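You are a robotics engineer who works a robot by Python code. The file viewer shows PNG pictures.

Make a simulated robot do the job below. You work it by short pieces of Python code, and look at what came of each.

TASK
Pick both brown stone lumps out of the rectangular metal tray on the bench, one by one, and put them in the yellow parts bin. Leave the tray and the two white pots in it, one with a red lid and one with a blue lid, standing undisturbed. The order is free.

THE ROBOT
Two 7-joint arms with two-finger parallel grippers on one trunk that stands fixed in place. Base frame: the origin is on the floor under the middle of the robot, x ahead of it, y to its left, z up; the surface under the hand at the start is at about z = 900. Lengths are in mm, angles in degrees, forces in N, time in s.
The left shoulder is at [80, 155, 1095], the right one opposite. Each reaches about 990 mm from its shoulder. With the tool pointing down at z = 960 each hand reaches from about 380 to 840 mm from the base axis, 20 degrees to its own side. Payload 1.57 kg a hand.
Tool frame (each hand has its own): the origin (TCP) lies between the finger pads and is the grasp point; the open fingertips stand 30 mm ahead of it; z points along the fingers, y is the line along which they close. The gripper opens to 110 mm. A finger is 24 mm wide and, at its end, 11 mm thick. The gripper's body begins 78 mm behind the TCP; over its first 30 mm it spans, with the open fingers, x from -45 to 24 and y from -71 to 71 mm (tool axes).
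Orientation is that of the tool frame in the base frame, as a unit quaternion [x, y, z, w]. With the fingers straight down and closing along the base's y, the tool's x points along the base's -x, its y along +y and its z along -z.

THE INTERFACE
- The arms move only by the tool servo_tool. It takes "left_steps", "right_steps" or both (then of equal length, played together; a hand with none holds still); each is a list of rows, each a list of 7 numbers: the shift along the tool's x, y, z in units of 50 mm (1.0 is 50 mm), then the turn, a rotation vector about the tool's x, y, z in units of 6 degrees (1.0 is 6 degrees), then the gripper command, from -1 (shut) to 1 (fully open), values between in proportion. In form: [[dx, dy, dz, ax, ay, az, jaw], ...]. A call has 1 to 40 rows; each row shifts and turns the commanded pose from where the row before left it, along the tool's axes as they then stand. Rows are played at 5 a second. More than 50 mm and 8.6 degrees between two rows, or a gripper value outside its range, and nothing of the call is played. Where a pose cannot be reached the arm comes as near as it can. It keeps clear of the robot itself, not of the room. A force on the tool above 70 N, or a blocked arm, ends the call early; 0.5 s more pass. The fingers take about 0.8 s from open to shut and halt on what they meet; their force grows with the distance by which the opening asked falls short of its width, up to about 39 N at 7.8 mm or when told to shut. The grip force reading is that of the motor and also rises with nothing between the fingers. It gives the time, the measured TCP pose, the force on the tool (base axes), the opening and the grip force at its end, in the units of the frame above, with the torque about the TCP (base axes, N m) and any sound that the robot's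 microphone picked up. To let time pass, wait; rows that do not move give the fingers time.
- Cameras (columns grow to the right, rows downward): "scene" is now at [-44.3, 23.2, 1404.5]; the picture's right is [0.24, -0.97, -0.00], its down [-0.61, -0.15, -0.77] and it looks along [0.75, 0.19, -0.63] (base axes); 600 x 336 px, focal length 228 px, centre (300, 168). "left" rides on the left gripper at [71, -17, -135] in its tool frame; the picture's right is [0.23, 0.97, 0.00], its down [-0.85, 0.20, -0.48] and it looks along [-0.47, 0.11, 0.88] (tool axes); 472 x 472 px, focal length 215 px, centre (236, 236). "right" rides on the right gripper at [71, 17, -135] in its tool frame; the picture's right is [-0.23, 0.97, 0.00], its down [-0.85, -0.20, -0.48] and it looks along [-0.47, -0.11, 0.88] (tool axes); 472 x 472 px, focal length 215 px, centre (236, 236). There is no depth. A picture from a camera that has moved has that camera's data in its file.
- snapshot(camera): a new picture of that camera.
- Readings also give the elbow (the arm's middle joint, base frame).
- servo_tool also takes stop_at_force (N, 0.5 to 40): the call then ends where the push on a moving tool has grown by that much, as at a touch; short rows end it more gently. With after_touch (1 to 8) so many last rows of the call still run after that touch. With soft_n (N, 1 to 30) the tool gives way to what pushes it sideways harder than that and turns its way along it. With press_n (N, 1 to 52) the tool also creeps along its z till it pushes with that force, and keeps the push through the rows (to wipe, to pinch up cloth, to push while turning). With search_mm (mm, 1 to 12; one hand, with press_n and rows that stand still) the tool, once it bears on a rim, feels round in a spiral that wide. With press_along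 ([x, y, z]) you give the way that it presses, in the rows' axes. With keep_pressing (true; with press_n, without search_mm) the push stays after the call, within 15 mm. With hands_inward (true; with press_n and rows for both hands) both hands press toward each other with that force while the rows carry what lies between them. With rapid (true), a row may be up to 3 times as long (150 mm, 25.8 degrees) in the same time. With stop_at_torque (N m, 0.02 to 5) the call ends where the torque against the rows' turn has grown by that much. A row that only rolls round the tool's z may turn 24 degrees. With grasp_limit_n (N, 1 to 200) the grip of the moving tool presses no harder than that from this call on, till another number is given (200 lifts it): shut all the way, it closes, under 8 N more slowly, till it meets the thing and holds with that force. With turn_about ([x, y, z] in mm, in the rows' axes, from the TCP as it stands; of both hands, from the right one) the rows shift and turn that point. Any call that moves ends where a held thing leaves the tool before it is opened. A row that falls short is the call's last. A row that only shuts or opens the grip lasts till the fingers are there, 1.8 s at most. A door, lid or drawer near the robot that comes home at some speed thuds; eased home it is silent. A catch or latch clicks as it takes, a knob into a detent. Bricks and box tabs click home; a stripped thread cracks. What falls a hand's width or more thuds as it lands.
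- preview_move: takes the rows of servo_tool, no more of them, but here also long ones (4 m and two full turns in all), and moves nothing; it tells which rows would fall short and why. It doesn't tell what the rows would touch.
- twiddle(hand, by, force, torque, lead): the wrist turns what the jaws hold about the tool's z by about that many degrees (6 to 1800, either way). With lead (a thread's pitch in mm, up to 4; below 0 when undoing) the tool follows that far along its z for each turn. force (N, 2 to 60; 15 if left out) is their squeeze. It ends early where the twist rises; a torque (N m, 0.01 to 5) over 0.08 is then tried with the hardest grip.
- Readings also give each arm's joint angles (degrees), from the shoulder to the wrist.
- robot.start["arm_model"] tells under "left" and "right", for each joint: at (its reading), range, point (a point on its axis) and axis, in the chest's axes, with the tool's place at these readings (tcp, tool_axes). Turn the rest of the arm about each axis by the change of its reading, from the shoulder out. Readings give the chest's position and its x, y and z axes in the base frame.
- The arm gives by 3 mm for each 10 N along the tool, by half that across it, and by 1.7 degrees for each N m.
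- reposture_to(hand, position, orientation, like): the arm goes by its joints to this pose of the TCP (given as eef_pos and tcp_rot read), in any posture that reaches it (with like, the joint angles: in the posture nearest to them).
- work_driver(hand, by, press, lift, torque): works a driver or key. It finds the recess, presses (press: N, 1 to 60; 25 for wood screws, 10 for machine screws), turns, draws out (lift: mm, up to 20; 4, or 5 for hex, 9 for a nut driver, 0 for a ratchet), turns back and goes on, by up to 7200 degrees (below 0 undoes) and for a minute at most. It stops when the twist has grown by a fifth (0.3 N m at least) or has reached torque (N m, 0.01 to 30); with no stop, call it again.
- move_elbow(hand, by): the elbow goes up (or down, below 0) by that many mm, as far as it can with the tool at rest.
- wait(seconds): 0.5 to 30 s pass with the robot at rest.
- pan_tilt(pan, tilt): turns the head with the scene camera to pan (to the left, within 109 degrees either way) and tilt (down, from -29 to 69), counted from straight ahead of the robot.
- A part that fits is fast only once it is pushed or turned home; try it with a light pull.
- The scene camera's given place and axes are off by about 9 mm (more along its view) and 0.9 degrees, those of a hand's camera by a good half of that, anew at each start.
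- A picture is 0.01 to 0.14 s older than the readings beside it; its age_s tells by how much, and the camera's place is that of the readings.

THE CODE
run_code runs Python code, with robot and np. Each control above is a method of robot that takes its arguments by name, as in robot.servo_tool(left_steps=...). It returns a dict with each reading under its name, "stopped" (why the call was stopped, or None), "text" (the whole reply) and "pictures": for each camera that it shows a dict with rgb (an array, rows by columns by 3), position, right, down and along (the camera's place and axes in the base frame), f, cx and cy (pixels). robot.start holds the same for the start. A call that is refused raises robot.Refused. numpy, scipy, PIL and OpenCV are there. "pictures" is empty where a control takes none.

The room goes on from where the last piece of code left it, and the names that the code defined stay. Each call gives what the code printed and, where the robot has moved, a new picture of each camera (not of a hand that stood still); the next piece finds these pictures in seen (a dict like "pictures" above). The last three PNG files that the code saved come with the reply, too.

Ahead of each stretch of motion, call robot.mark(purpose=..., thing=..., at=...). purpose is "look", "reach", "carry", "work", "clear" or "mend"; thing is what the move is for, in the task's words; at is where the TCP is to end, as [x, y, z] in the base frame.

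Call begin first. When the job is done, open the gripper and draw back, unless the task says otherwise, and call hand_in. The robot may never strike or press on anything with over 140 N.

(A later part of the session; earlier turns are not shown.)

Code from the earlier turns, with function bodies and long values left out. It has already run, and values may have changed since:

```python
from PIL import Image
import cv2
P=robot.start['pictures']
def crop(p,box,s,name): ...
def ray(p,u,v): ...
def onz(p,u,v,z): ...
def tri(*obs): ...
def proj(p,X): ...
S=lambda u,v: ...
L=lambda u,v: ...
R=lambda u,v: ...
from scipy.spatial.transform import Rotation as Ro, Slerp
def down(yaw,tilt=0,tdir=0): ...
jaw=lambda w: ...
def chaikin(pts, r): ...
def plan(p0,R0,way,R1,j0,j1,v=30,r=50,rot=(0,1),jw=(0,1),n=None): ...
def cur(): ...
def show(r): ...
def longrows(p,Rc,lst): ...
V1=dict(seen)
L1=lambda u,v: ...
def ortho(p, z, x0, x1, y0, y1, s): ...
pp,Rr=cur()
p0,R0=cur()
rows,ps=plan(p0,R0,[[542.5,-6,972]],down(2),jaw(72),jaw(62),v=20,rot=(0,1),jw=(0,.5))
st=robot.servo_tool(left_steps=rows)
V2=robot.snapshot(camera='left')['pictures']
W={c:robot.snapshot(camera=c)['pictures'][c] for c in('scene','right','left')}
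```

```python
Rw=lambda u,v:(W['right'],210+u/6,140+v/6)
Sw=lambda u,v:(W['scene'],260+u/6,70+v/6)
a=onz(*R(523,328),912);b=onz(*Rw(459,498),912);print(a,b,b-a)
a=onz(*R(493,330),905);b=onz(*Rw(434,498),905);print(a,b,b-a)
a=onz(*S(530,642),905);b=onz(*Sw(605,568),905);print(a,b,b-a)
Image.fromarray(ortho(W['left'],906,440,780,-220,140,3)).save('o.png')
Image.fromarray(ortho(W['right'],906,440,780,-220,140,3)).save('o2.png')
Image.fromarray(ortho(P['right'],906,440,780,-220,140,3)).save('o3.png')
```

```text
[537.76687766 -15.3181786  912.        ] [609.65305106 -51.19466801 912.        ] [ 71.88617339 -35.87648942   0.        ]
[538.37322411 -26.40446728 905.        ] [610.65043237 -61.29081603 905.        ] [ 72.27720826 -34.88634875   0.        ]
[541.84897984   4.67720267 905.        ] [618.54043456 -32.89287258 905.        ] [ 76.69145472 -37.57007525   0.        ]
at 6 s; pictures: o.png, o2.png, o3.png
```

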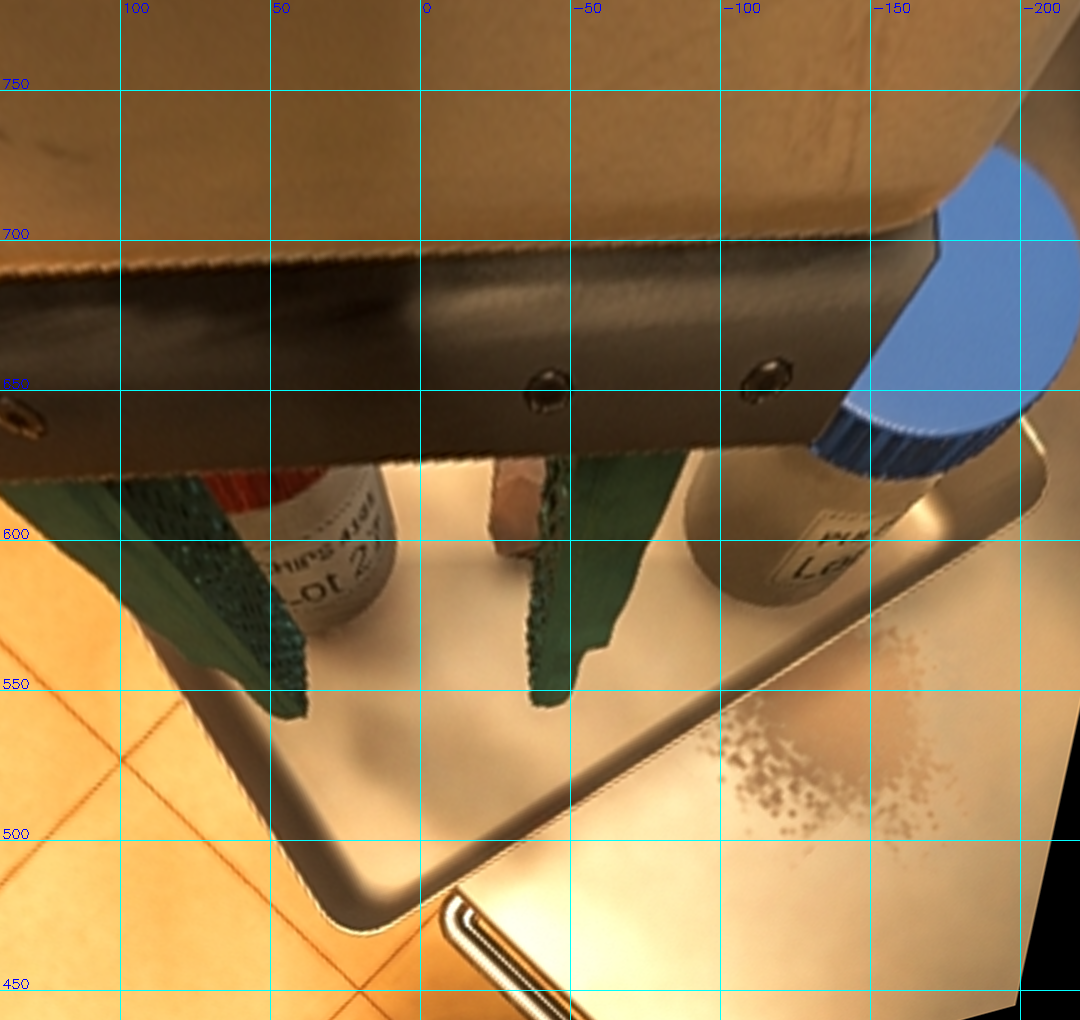

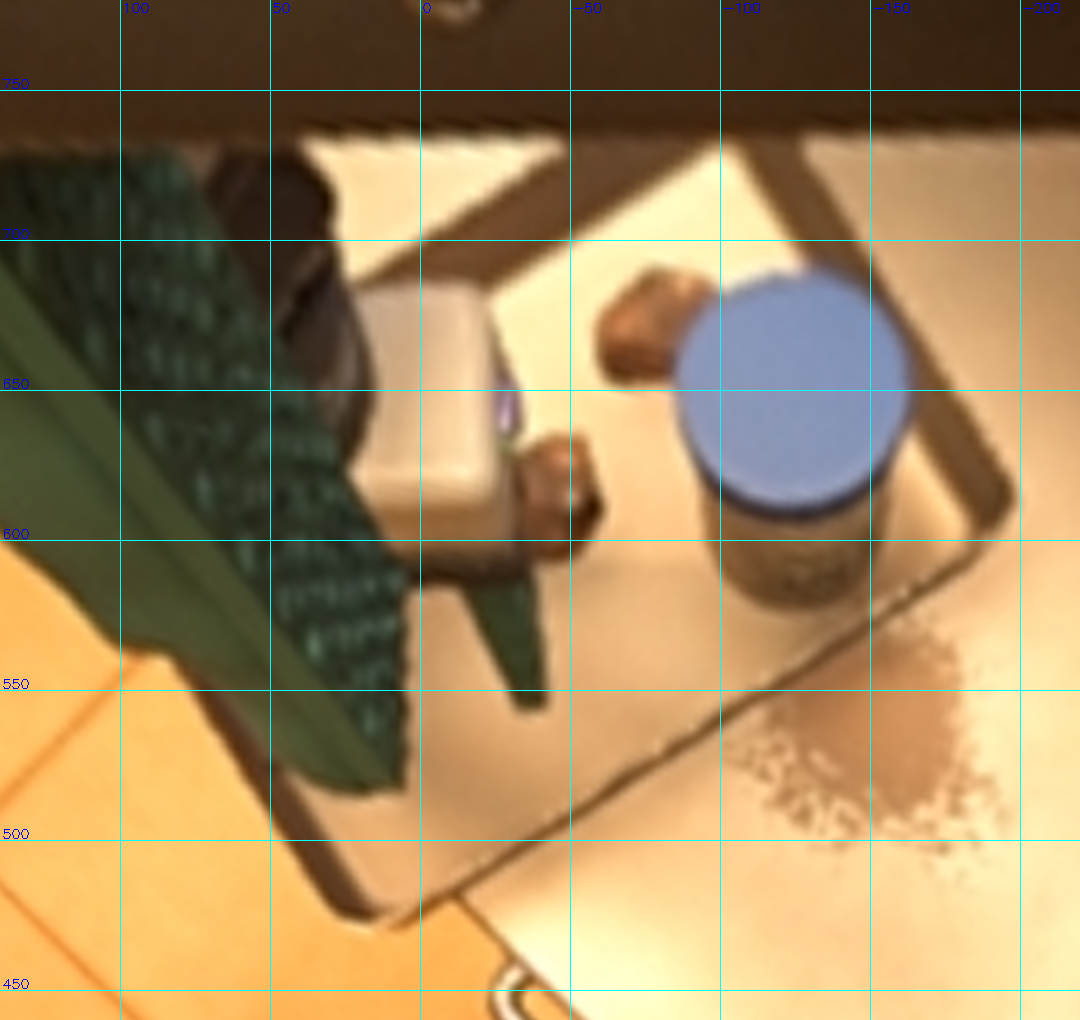

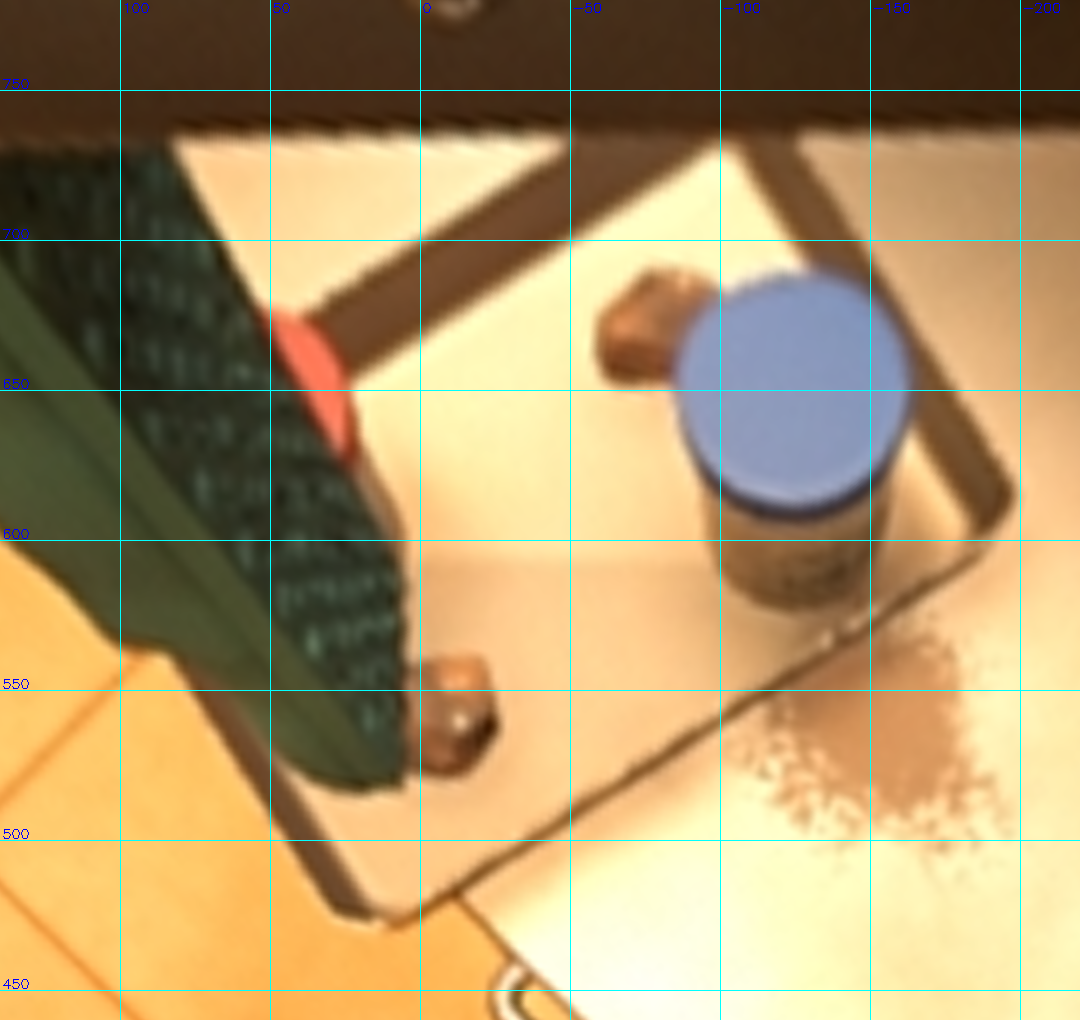

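```python
def orth0(p,z,x0,x1,y0,y1,s):
    xs=np.arange(x1,x0,-1/s);ys=np.arange(y1,y0,-1/s)
    X,Y=np.meshgrid(xs,ys,indexing='ij');D=np.stack([X,Y,np.full_like(X,z)],-1)-np.array(p['position'])
    zz=D@np.array(p['along']);u=p['cx']+p['f']*(D@np.array(p['right']))/zz-.5;v=p['cy']+p['f']*(D@np.array(p['down']))/zz-.5
    g=np.asarray(p['rgb']).astype(np.float32)[...,1]
    im=np.log(cv2.remap(g,u.astype(np.float32),v.astype(np.float32),cv2.INTER_CUBIC)+5)
    return cv2.GaussianBlur(im,(0,0),1.2*s)-cv2.GaussianBlur(im,(0,0),5*s)
z=895
T=orth0(V1['left'],z,500,540,-185,-125,3)
obs=[(V1['left'],*proj(V1['left'],[520,-155,z]))]
for n,q in dict(V2=V2['left'],L0=P['left'],R0=P['right']).items():
    I=orth0(q,z,480,560,-205,-105,3);m=cv2.matchTemplate(I,T,cv2.TM_CCOEFF_NORMED);_,mx,_,loc=cv2.minMaxLoc(m)
    dx=20-loc[1]/3;dy=20-loc[0]/3
    o=(q,*proj(q,[520+dx,-155+dy,z]));obs.append(o)
    print(n,round(mx,2),dx,dy,tri(obs[0],o))
print(tri(*obs)); print(tri(obs[1],obs[3]),tri(obs[2],obs[3]))
pots=[(603,39),(614,-123)]
def clear(rows,p,Rc,obst=None):
    p=p.copy();res=[]
    for r in rows:
        for k in range(4):
            q=p+Rc.apply(np.array(r[:3])*50)*(k+1)/4;Rn=Rc*Ro.from_rotvec(np.radians(np.array(r[3:6])*6)*(k+1)/4)
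            w=(r[6]+1)*55/2
            pts=np.array([[x,sg*(w+t*(11+min(18,(30-h)*.33))),h] for x in(-12,0,12) for sg in(-1,1) for t in(0,.5,1) for h in range(30,-79,-6)])
            X=q+Rn.apply(pts);X=X[X[:,2]<985]
            c=[float(np.min(np.linalg.norm(X[:,:2]-np.array(o),axis=1))-35) if len(X) else 99 for o in pots]
            res.append(c)
        p=q;Rc=Rn
    return np.round(np.min(res,0),1),np.round(res[-1],1)
p0,R0=cur()
rows,ps=plan(p0,R0,[[560,-36,978],[615,-39,975]],down(94),jaw(62),jaw(62),v=20,r=25,rot=(0,.85),n=18)
print(len(rows),np.abs(np.array(rows)[:,5]).max()*6,clear(rows,p0,R0))
print(robot.preview_move(left_steps=rows)['text'])
```

```text
V2 0.93 1.0 1.6666666666666679 (array([ 521. , -155.6,  891.9]), [0.8, 0.8])
L0 0.92 3.333333333333332 5.333333333333334 (array([ 523.1, -156.5,  886.4]), [2.7, 2.7])
R0 0.85 -2.666666666666668 -4.0 (array([ 521.4, -159.5,  881.7]), [0.4, 0.4])
(array([ 523.3, -159.4,  882. ]), [2.2, 1.6, 3.5, 1.6])
(array([ 522.5, -159.9,  883.2]), [1.2, 1.2]) (array([ 525.5, -160.4,  876.8]), [2.1, 2.1])
18 7.327405203623542 (array([14.4, 12.5]), array([36. , 40.7]))
every row is in reach
at 6 s; pictures: scene
```

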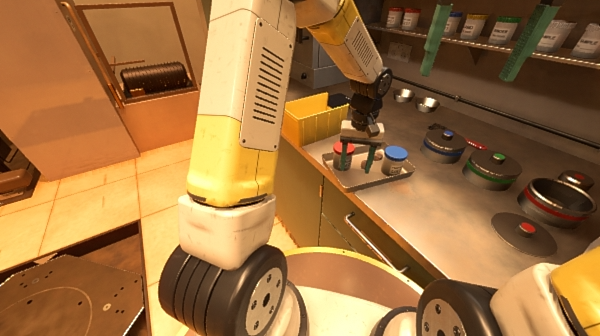

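```python
best=None
for wx in(548,555,562,570):
  for wy in(-24,-30,-36):
    rws,ps=plan(p0,R0,[[wx,wy,977],[615,-39,975]],down(94),jaw(62),jaw(62),v=20,r=25,rot=(0,.85),n=17)
    c=clear(rws,p0,R0)[0].min()
    if best is None or c>best[0]: best=(c,wx,wy,rws)
print(best[:3])
robot.mark(purpose="reach",thing="brown stone lump, now in the middle of the tray",at=[615,-40,925])
st=robot.servo_tool(left_steps=best[3]); show(st)
V3=robot.snapshot(camera='left')['pictures']
crop(V3['left'],(130,100,360,300),4,'l.png')
Image.fromarray(ortho(V3['left'],904,560,720,-130,30,6)).save('a.png')
```

```text
(np.float64(14.4), 548, -24)
{'stopped': None, 'clock': 9.7, 'left_eef_pos': [612.7, -41.3, 975.3], 'left_tcp_rot': [0.731, -0.683, -0.003, 0.001], 'left_wrist_force': [-0.1, 0.3, 0.2], 'left_ft_torque': [-0.02, 0.0, 0.01], 'left_grip_width': 62.1, 'left_grasp_force': 0.1, 'left_joint angles': [-28.1, 39.4, -9.3, 89.8, -3.4, 54.6, 116.7], 'left_elbow': [328.5, 73.8, 1391.3]}
at 10 s; pictures: scene, left, l.png, a.png
```

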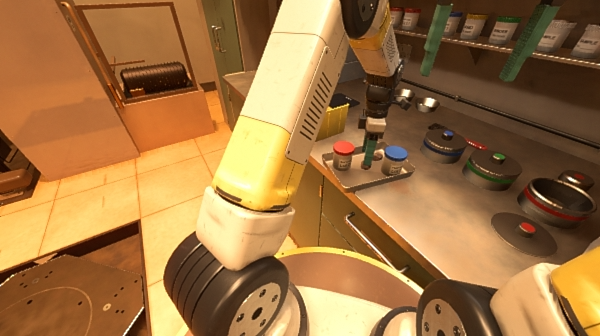

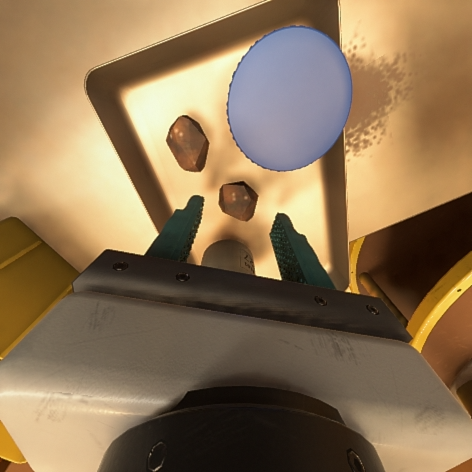

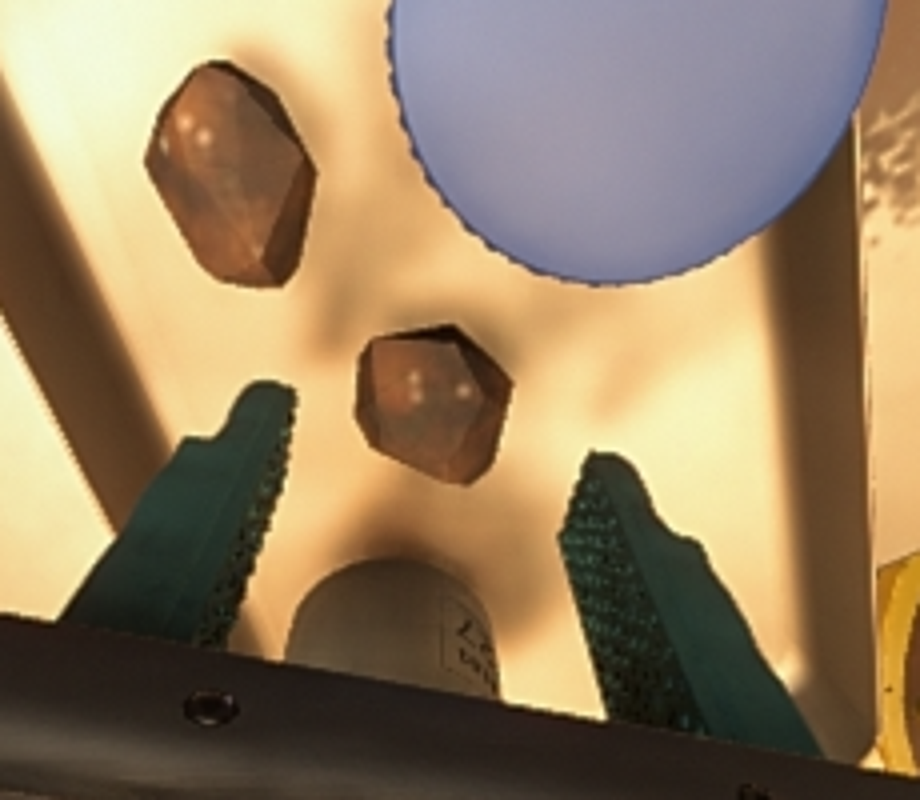

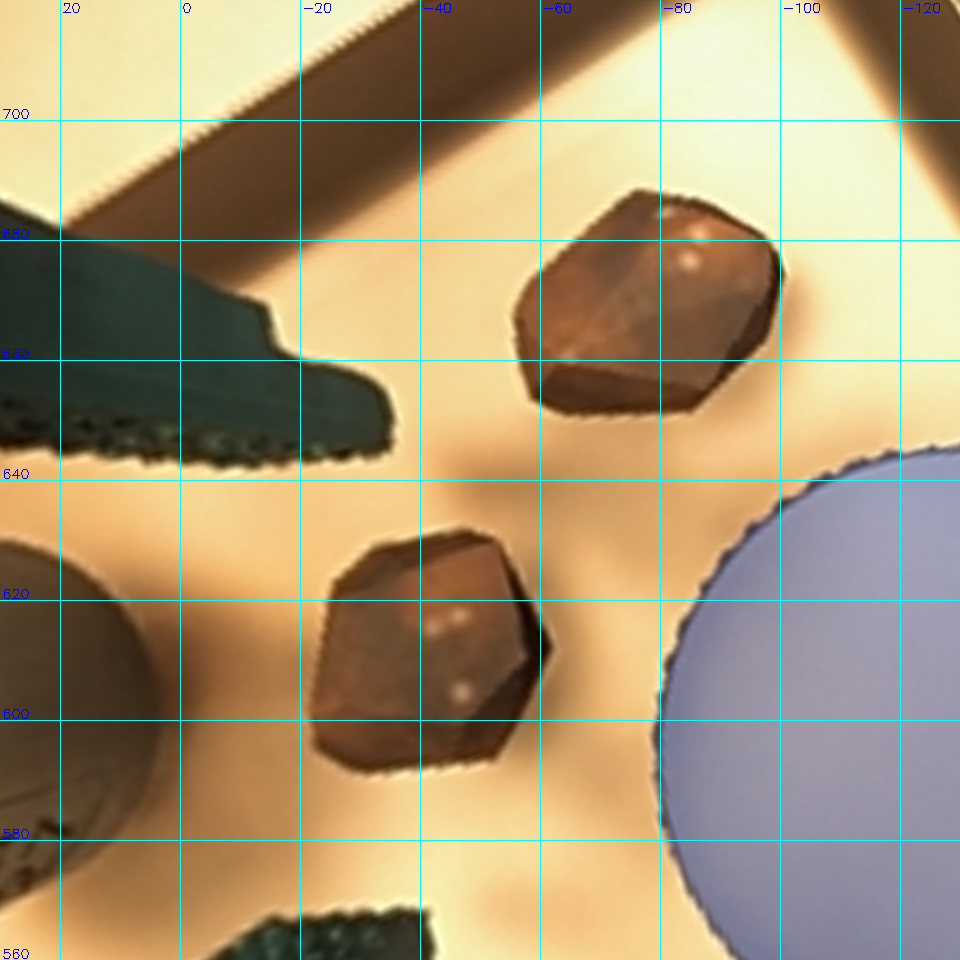

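```python
from scipy.optimize import least_squares
views=[P['left'],V1['left'],V2['left'],V3['left']]
feats={}
z=890
for nm,(cx_,cy_) in dict(s1=(520,-158),s2=(515,-130),s3=(545,-170)).items():
    T=orth0(V1['left'],z,cx_-15,cx_+15,cy_-18,cy_+18,3);ob=[(1,*proj(views[1],[cx_,cy_,z]))]
    for i in(0,2,3):
        I=orth0(views[i],z,cx_-27,cx_+27,cy_-30,cy_+30,3);m=cv2.matchTemplate(I,T,cv2.TM_CCOEFF_NORMED);_,mx,_,loc=cv2.minMaxLoc(m)
        dx=12-loc[1]/3;dy=12-loc[0]/3;print(nm,i,round(mx,2),round(dx,1),round(dy,1))
        if mx>.7: ob.append((i,*proj(views[i],[cx_+dx,cy_+dy,z])))
    feats[nm]=ob
# lid centres by circle fit in plan
def lidc(p,z=968,c=(614,-123)):
    im=np.asarray(p['rgb']).astype(int);m=((im[...,2]-im[...,0]>3)&(im[...,2]>115)).astype(np.uint8)
    m=cv2.morphologyEx(m,cv2.MORPH_OPEN,np.ones((3,3),np.uint8))
    n,lab=cv2.connectedComponents(m);u,v=proj(p,[*c,z]).astype(int);mm=(lab==lab[v,u]).astype(np.uint8)
    ct=max(cv2.findContours(mm,cv2.RETR_EXTERNAL,cv2.CHAIN_APPROX_NONE)[0],key=len)[:,0]+.5
    X=np.array([onz(p,a,b,z)[:2] for a,b in ct])
    r=least_squares(lambda q:np.linalg.norm(X-q[:2],axis=1)-q[2],[*c,34],loss='soft_l1');print('lid',r.x.round(1),np.std(r.fun).round(2))
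    return proj(p,[*r.x[:2],z])
feats['blue']=[(i,*lidc(views[i])) for i in(0,1,3)]
feats['Bv1']=[(1,100+537/14,175+488/14),(3,130+262/4,100+258/4)]
feats['Bv2']=[(1,100+385/14,175+265/14),(3,130+308/4,100+162/4)]
feats['Bc']=[(0,*L(357,434)[1:]),(1,*L1(318,575)[1:]),(3,130+232/4,100+176/4)]
feats['Ac']=[(0,*L(486,235)[1:]),(1,*L1(753,497)[1:])]
def corr(p,e):
    M=np.array([p['right'],p['down'],p['along']],float).T;M2=M@Ro.from_rotvec(np.radians(e[3:6])).as_matrix()
    q=dict(p);q['position']=np.array(p['position'])+M@e[:3];q['right'],q['down'],q['along']=M2.T;return q
names=list(feats);X0=[tri(*[(views[i],u,v) for i,u,v in feats[n]])[0] for n in names]
pp,Rr=cur()
def res(x):
    e=x[:6];vs=[corr(p,e) for p in views];r=list(e[:3]/3)+list(e[3:]/.35)
    for k,n in enumerate(names):
        for i,u,v in feats[n]: r+=list((proj(vs[i],x[6+3*k:9+3*k])-[u,v])/.6)
    m=(proj(vs[3],pp+Rr.apply([12,-31,30]))+proj(vs[3],pp+Rr.apply([12,31,30])))/2-np.array([130+(296+588)/8,100+(384+451)/8])
    r+=[m[0]/.7,m[1]/2.5]
    return np.array(r)
o=least_squares(res,np.r_[np.zeros(6),np.ravel(X0)]);E=o.x[:6];print(E.round(2),np.sqrt(np.mean(o.fun**2)))
sd=np.sqrt(np.diag(np.linalg.inv(o.jac.T@o.jac)))
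for k,n in enumerate(names):print(n,X0[k],o.x[6+3*k:9+3*k].round(1),sd[6+3*k:9+3*k].round(1))
Image.fromarray(ortho(corr(V3['left'],E),902,560,720,-130,30,6)).save('a.png')
```

```text
s1 0 0.86 4.3 3.7
s1 2 0.91 1.7 0.0
s1 3 0.93 -4.3 -2.0
s2 0 0.94 4.3 3.7
s2 2 0.97 1.7 0.3
s2 3 0.88 -4.3 -1.7
s3 0 0.82 3.7 4.3
s3 2 0.67 1.0 0.7
s3 3 0.77 -4.0 -2.0
lid [ 618.3 -122.6   32.7] 0.79
lid [ 615.1 -123.9   33.8] 0.27
lid [ 607.3 -124.3   34.4] 0.17
[ 0.51 -0.49 -0.63  0.06 -0.63  0.41] 0.49996645779200516
s1 [ 520.7 -155.6  894.8] [ 518.8 -158.3  894.1] [1.  1.8 3.1]
s2 [ 515.8 -128.2  894.1] [ 514.2 -130.5  893.8] [0.9 1.6 3.1]
s3 [ 545.2 -167.5  894.4] [ 543.5 -170.4  894.6] [0.9 1.9 3.2]
blue [ 611.7 -121.1  975.6] [ 609.6 -123.9  977.8] [0.6 1.4 2.9]
Bv1 [658.2 -65.7 919.6] [659.1 -68.  920.5] [0.9 1.  3.4]
Bv2 [653.  -87.2 918.4] [653.7 -89.3 919.3] [0.9 1.1 3.4]
Bc [672.9 -77.  901.3] [670.3 -80.5 907.1] [1.  1.1 3.4]
Ac [544.5  -5.6 902.3] [542.4  -9.2 907.3] [1.1 1.1 3.9]
at 10 s; pictures: a.png
```

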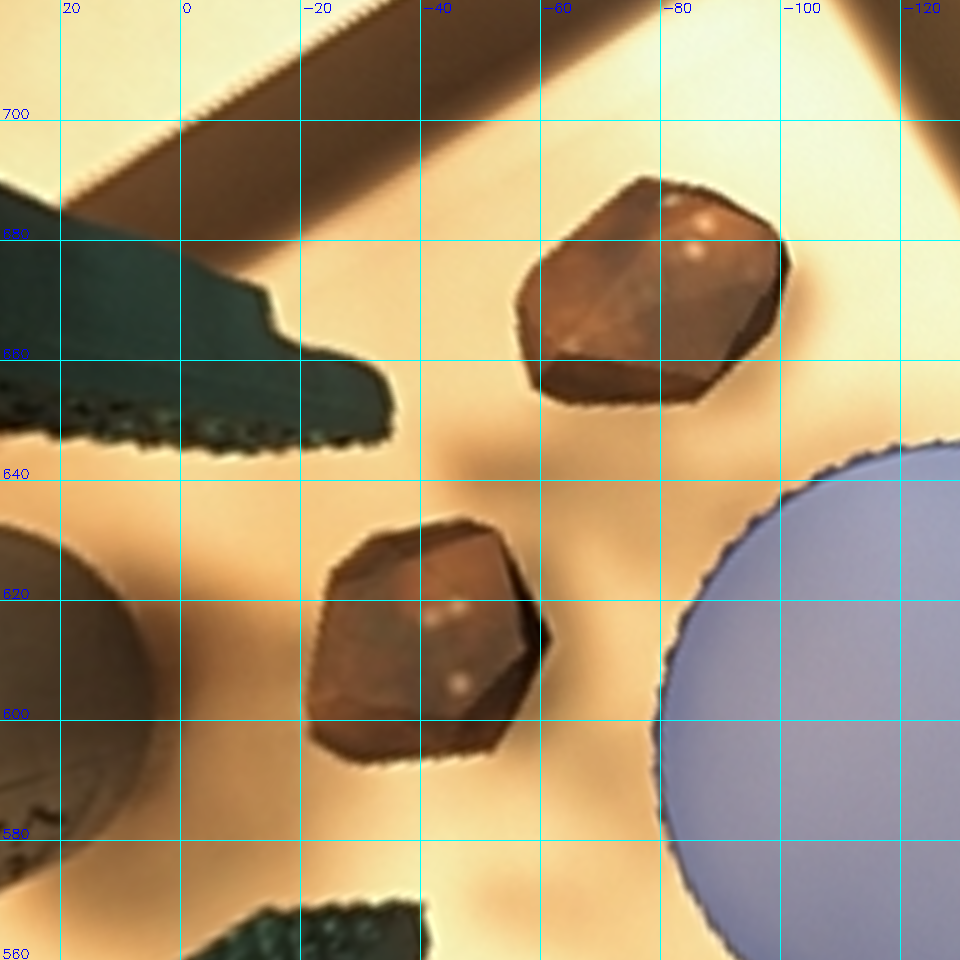

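```python
p0,R0=cur()
robot.mark(purpose="reach",thing="brown stone lump in the middle of the tray",at=[613,-41.5,929])
rows,ps=plan(p0,R0,[[613,-41.5,929]],down(97),jaw(62),jaw(58),n=6,jw=(0,.05))
st=robot.servo_tool(left_steps=rows,stop_at_force=4); show(st)
V4=robot.snapshot(camera='left')['pictures']
crop(V4['left'],(130,100,360,300),4,'l.png')
```

```text
{'stopped': "stopped in row 6 (left hand): the force on the tool changed by as much as was asked; the commanded pose now lies on the row's line, as far along as the tool got", 'clock': 12.3, 'left_eef_pos': [614.3, -40.0, 933.9], 'left_tcp_rot': [0.746, -0.666, 0.002, 0.002], 'left_wrist_force': [-0.1, -0.4, 0.1], 'left_ft_torque': [0.04, -0.03, 0.0], 'left_grip_width': 58.1, 'left_grasp_force': 0.0, 'left_joint angles': [-27.9, 42.3, -10.0, 92.1, -2.3, 48.9, 118.4], 'left_elbow': [341.6, 66.5, 1378.2]}
stopped in row 6 (left hand): the force on the tool changed by as much as was asked; the commanded pose now lies on the row's line, as far along as the tool got
at 12 s; pictures: scene, left, l.png
```

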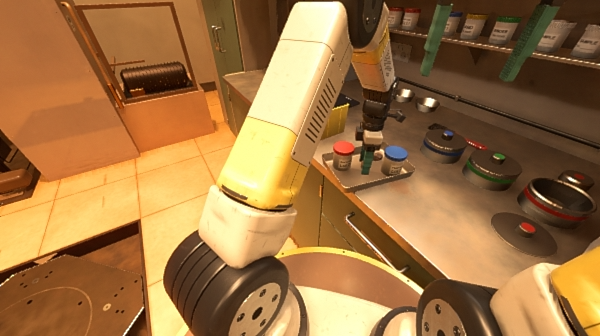

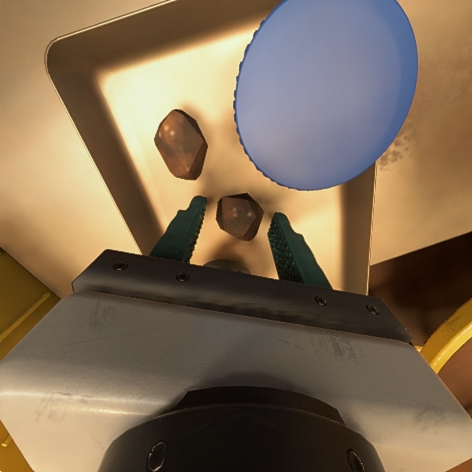

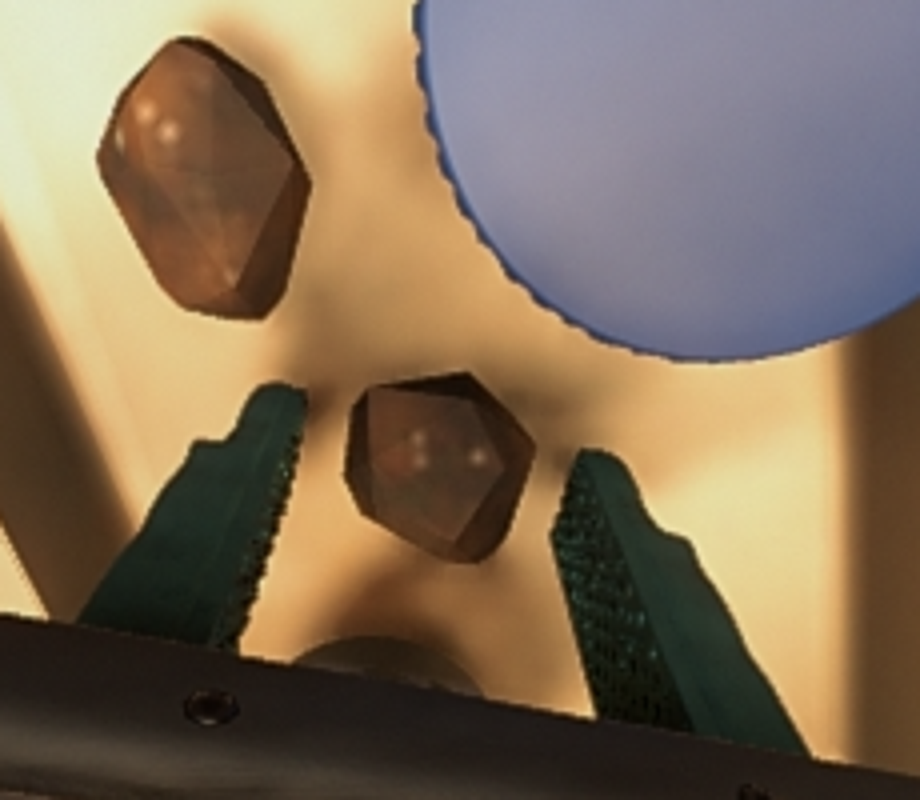

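```python
st=robot.servo_tool(left_steps=[[0,0,0,0,0,0,-1]],grasp_limit_n=20); show(st)
V5=robot.snapshot(camera='left')['pictures']
crop(V5['left'],(130,100,360,300),4,'l.png')
res2=lambda x:np.r_[res(x),(x[8]-900)/.5,(x[11]-900)/.5]
o=least_squares(res2,o.x);E=o.x[:6];print(E.round(2),np.sqrt(np.mean(o.fun**2)))
K={n:o.x[6+3*k:9+3*k] for k,n in enumerate(names)};print({k:v.round(1) for k,v in K.items()})
c0,c1,c3=corr(P['left'],E),corr(V1['left'],E),corr(V3['left'],E)
K['red']=tri((c1,*L1(688,803)[1:]),(c0,*L(520,392)[1:]))[0]
K['binc']=onz(c0,*L(838,552)[1:],900);print(K['red'],K['binc'])
sp=dict(blue=(818,495),red=(505,463),Ac=(565,642),Bc=(701,520),binc=(243,462))
os_=least_squares(lambda e:np.r_[e[:3]/6,e[3:]/.55,np.ravel([(proj(corr(P['scene'],e),K[n])-S(*uv)[1:])/.5 for n,uv in sp.items()])],np.zeros(6))
ES=os_.x;print(ES.round(2),os_.fun.round(1));cs=corr(P['scene'],ES)
for uv in[(243,462),(503,372),(135,372)]:print(onz(cs,*S(*uv)[1:],900).round())
for z in(1010,1015,1020,1025):print(z,[np.round(onz(cs,*S(*uv)[1:],z))[:2].tolist() for uv in [(236,297),(533,203),(408,137),(115,210)]])
```

```text
{'stopped': None, 'clock': 13.8, 'left_eef_pos': [614.6, -41.0, 935.3], 'left_tcp_rot': [0.748, -0.664, 0.001, 0.0], 'left_wrist_force': [0.2, 0.1, -0.9], 'left_mean force': [-0.07, 0.01, 0.5], 'left_ft_torque': [0.0, 0.01, -0.01], 'left_grip_width': 38.0, 'left_grasp_force': 18.8, 'left_joint angles': [-28.1, 42.4, -10.2, 91.9, -2.4, 49.1, 118.7], 'left_elbow': [341.3, 65.4, 1374.2]}
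[ 0.49  2.31 -3.6   0.04 -0.64  0.47] 0.5573016533973139
{'s1': array([ 519.3, -156.8,  899.9]), 's2': array([ 514.8, -129.1,  899.9]), 's3': array([ 543.7, -168.9,  900.2]), 'blue': array([ 609.5, -122.7,  983.1]), 'Bv1': array([658.6, -67.4, 926.2]), 'Bv2': array([653.2, -88.5, 925. ]), 'Bc': array([669.7, -79.7, 912.7]), 'Ac': array([542.9,  -8.5, 912.2])}
[599.9  33.8 978.2] [692.56907809 196.66034704 900.        ]
[-0.37 -1.03 20.21  0.23  0.13  0.3 ] [-0.1 -0.2  3.4  0.4  0.2  0.6 -1.4 -1.5  0.7  2.  -0.6 -0.1 -1.   0.6
  2.7 -1.2]
[687. 201. 900.]
[841.  49. 900.]
[781. 302. 900.]
1010 [[699.0, 208.0], [878.0, 45.0], [978.0, 144.0], [803.0, 317.0]]
1015 [[690.0, 205.0], [867.0, 44.0], [965.0, 143.0], [792.0, 313.0]]
1020 [[680.0, 203.0], [855.0, 44.0], [952.0, 141.0], [781.0, 309.0]]
1025 [[671.0, 201.0], [843.0, 44.0], [938.0, 140.0], [770.0, 306.0]]
at 14 s; pictures: scene, left, l.png
```

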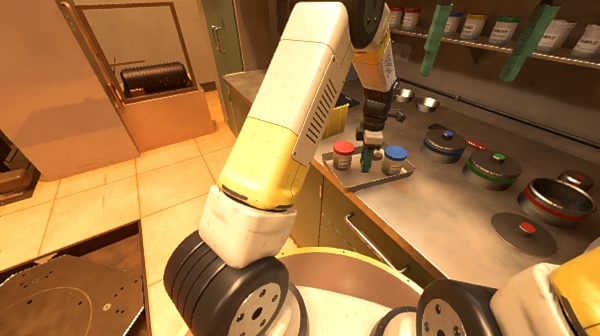

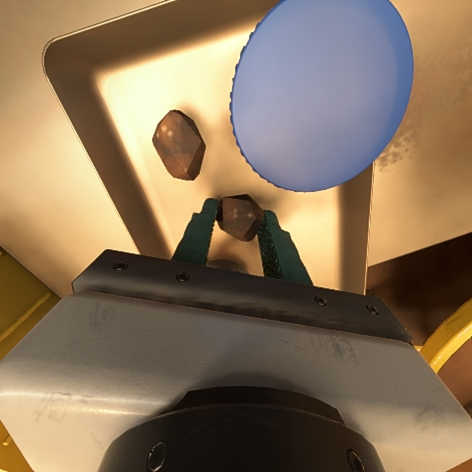

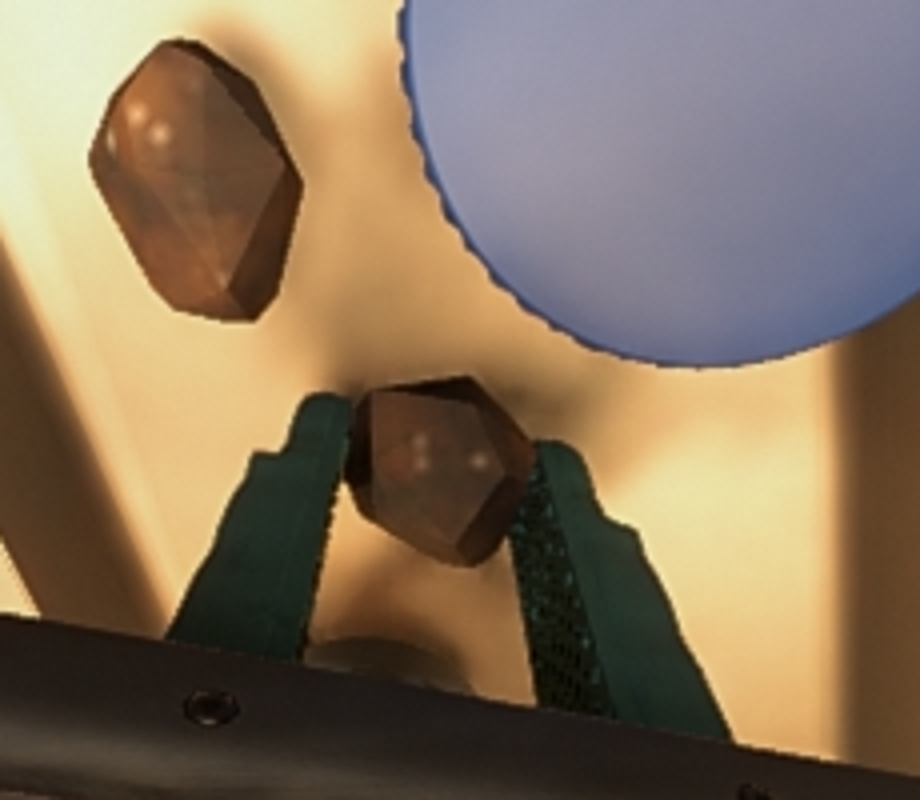

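```python
p0,R0=cur()
for t in(8,11,14):
    Rb=down(47,t,0)
    print(t,robot.preview_move(left_steps=longrows(p0,R0,[([615,-41,1040],R0),([815,195,1075],Rb),([835,198,1000],Rb),([835,198,937],Rb)]))['text'])
```

```text
8 every row is in reach
11 every row is in reach
14 every row is in reach
at 14 s; pictures: scene
```

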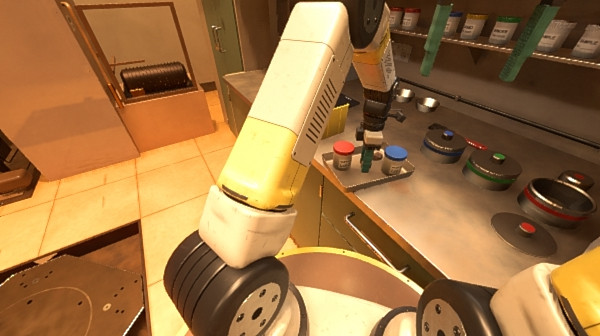

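```python
Rb=down(47,8,0)
rows,ps=plan(p0,R0,[[615,-41,1085],[818,192,1085],[820,193,1055]],Rb,-1,-1,v=34,r=65,rot=(.2,.9))
print(len(rows),clear([r[:6]+[jaw(38)] for r in rows],p0,R0));pv=robot.preview_move(left_steps=rows)['text'];print(pv)
if 'every row' in pv:
    robot.mark(purpose="carry",thing="first brown stone lump to the yellow parts bin",at=[835,196,938])
    st=robot.servo_tool(left_steps=rows); show(st)
    V6=robot.snapshot(camera='left')['pictures'];c6=corr(V6['left'],E)
    Image.fromarray(ortho(c6,1015,660,990,20,340,3)).save('o.png')
    Image.fromarray(ortho(c6,903,660,990,20,340,3)).save('o2.png')
```

```text
18 (array([35.8, 34.8]), array([99, 99]))
every row is in reach
{'stopped': None, 'clock': 18.0, 'left_eef_pos': [820.6, 193.7, 1053.9], 'left_tcp_rot': [-0.398, 0.915, -0.03, 0.064], 'left_wrist_force': [-0.4, 0.0, -0.2], 'left_ft_torque': [0.03, 0.04, 0.02], 'left_grip_width': 38.0, 'left_grasp_force': 18.5, 'left_joint angles': [0.1, 58.1, -2.0, 33.0, -7.1, 80.4, 45.9], 'left_elbow': [433.9, 182.9, 1268.5]}
at 18 s; pictures: scene, left, o.png, o2.png
```

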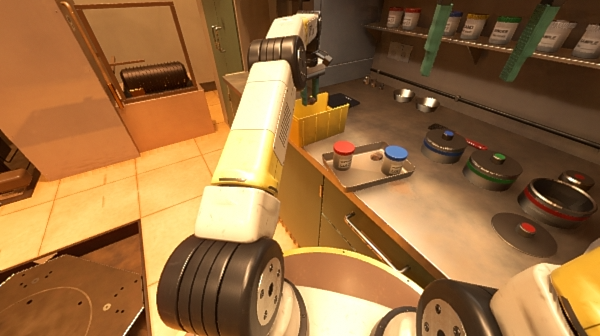

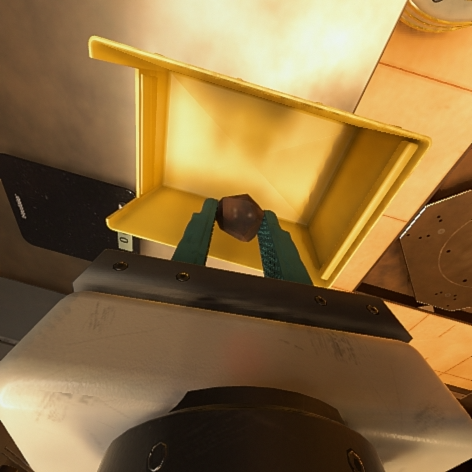

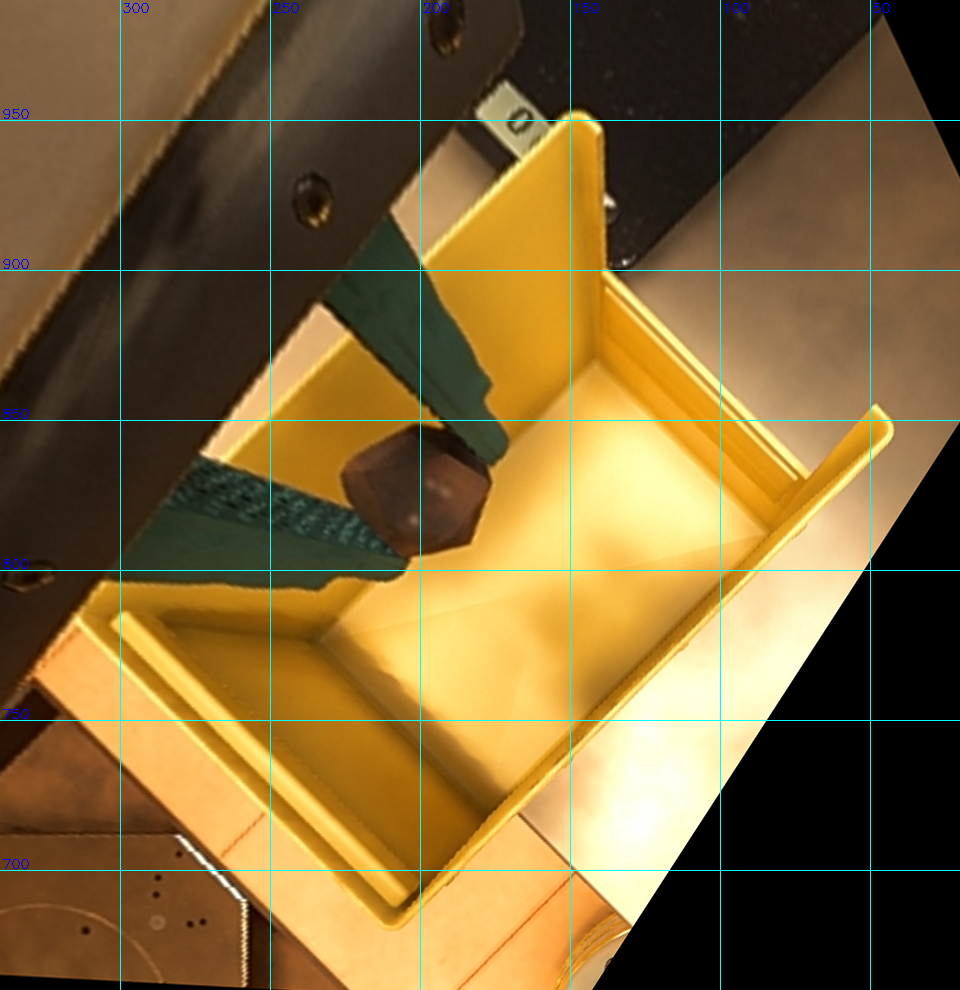

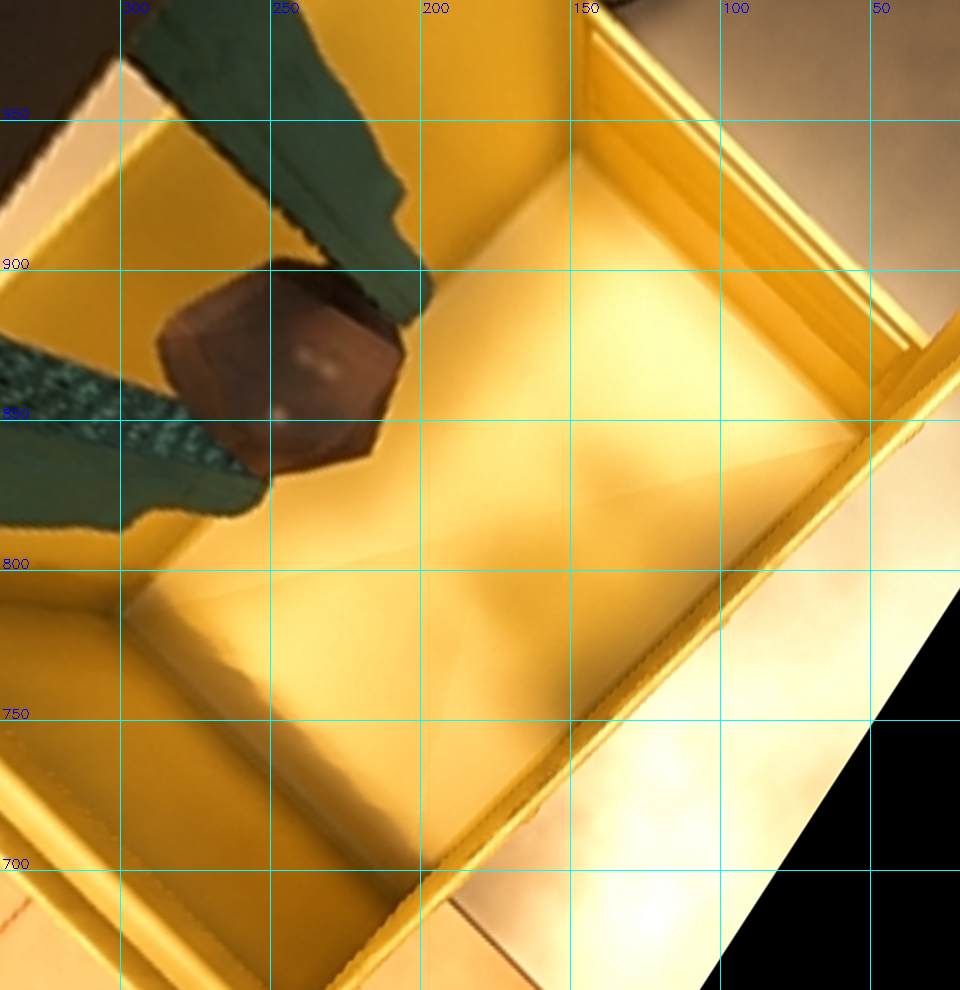

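```python
p0,R0=cur();Rb=down(45.5,9,-8)
rows,ps=plan(p0,R0,[[853,152,1005],[855,150,948]],Rb,-1,-1,v=24,r=40)
pv=robot.preview_move(left_steps=rows+longrows(ps[-1],Rb,[([855,150,932],Rb)]))['text'];print(len(rows),pv)
if 'every row' in pv:
    robot.mark(purpose="carry",thing="first brown stone lump to the yellow parts bin",at=[855,150,937])
    st=robot.servo_tool(left_steps=rows); show(st)
    if not st['stopped']:
        p0,R0=cur();rows,ps=plan(p0,R0,[[p0[0],p0[1],933]],R0,-1,-1,n=6)
        st=robot.servo_tool(left_steps=rows,stop_at_force=3); show(st)
```

```text
7 every row is in reach
{'stopped': None, 'clock': 19.9, 'left_eef_pos': [853.1, 150.8, 946.9], 'left_tcp_rot': [-0.387, 0.919, -0.041, 0.071], 'left_wrist_force': [1.1, -0.2, 0.0], 'left_ft_torque': [-0.05, -0.01, -0.03], 'left_grip_width': 38.0, 'left_grasp_force': 18.8, 'left_joint angles': [-1.7, 69.5, -1.8, 28.0, -6.7, 73.3, 47.5], 'left_elbow': [459.2, 159.8, 1200.9]}
{'stopped': "stopped in row 6 (left hand): the force on the tool changed by as much as was asked; the commanded pose now lies on the row's line, as far along as the tool got", 'clock': 21.7, 'left_eef_pos': [853.6, 151.0, 937.8], 'left_tcp_rot': [-0.387, 0.919, -0.04, 0.071], 'left_wrist_force': [-0.3, 0.6, 0.8], 'left_ft_torque': [0.05, 0.02, 0.01], 'left_grip_width': 38.0, 'left_grasp_force': 18.4, 'left_joint angles': [-1.6, 70.4, -1.9, 27.8, -6.8, 72.8, 47.4], 'left_elbow': [464.7, 163.3, 1194.1]}
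stopped in row 6 (left hand): the force on the tool changed by as much as was asked; the commanded pose now lies on the row's line, as far along as the tool got
at 22 s; pictures: scene, left
```

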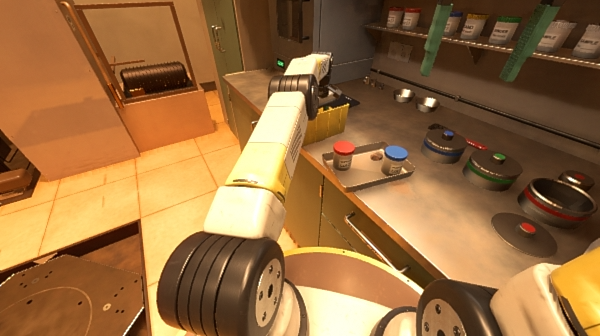

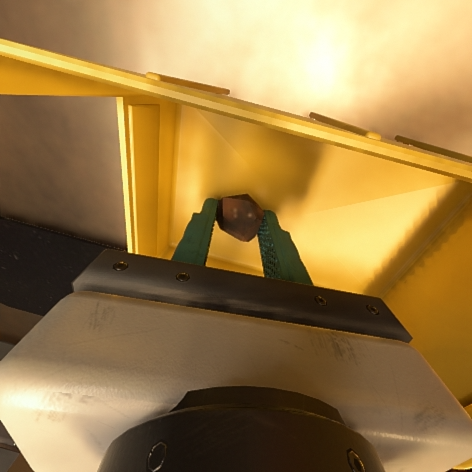

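```python
c7=corr(seen['left'],E);pp,Rr=cur()
c4=corr(V4['left'],E);p4=np.array([614.3,-40,933.9]);R4=Ro.from_quat([0.746,-0.666,0.002,0.002])
im=cv2.resize(np.asarray(V4['left']['rgb']).astype(np.uint8)[170:310,130:360],None,fx=5,fy=5,interpolation=cv2.INTER_CUBIC)
im=(255*(im/255.)**.6).astype(np.uint8)
for x in(-12,12):
  for y in(-29,29,-40,40,-54,54):
    if x<0 and abs(y)>29: continue
    for h in range(30,-70,-10):
        u,v=(proj(c4,p4+R4.apply([x,y,h]))-[130,170])*5;cv2.circle(im,(int(u),int(v)),3,(255,0,0) if abs(y)==29 else (0,0,255),-1)
Image.fromarray(im).save('f.png')
Image.fromarray(ortho(c4,913,570,730,-160,0,6)).save('b.png')
pots=[(600,35),(609.5,-123)]
RB=down(78)
rowsB,ps=plan(pp,Rr,[[835,153,1090],[672,-73,1085],[671,-75,1020]],RB,jaw(56),jaw(56),v=34,r=60,rot=(.33,.92))
print(len(rowsB),ps.round(),robot.preview_move(left_steps=rowsB)['text'])
r2,_=plan(ps[-1],RB,[[670,-77,935]],RB,jaw(56),jaw(56));print(clear(r2,ps[-1],RB))
```

```text
18 [[ 8.530e+02  1.510e+02  9.430e+02]
 [ 8.510e+02  1.510e+02  9.570e+02]
 [ 8.480e+02  1.520e+02  9.800e+02]
 [ 8.450e+02  1.520e+02  1.010e+03]
 [ 8.410e+02  1.520e+02  1.041e+03]
 [ 8.320e+02  1.440e+02  1.069e+03]
 [ 8.150e+02  1.250e+02  1.086e+03]
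 [ 7.970e+02  1.010e+02  1.089e+03]
 [ 7.790e+02  7.600e+01  1.088e+03]
 [ 7.610e+02  5.100e+01  1.088e+03]
 [ 7.430e+02  2.600e+01  1.087e+03]
 [ 7.250e+02  1.000e+00  1.087e+03]
 [ 7.070e+02 -2.400e+01  1.086e+03]
 [ 6.890e+02 -4.900e+01  1.080e+03]
 [ 6.760e+02 -6.800e+01  1.061e+03]
 [ 6.720e+02 -7.400e+01  1.039e+03]
 [ 6.710e+02 -7.500e+01  1.025e+03]
 [ 6.710e+02 -7.500e+01  1.020e+03]] every row is in reach
(array([54.6, 10.6]), array([55. , 10.6]))
at 22 s; pictures: scene, f.png, b.png
```

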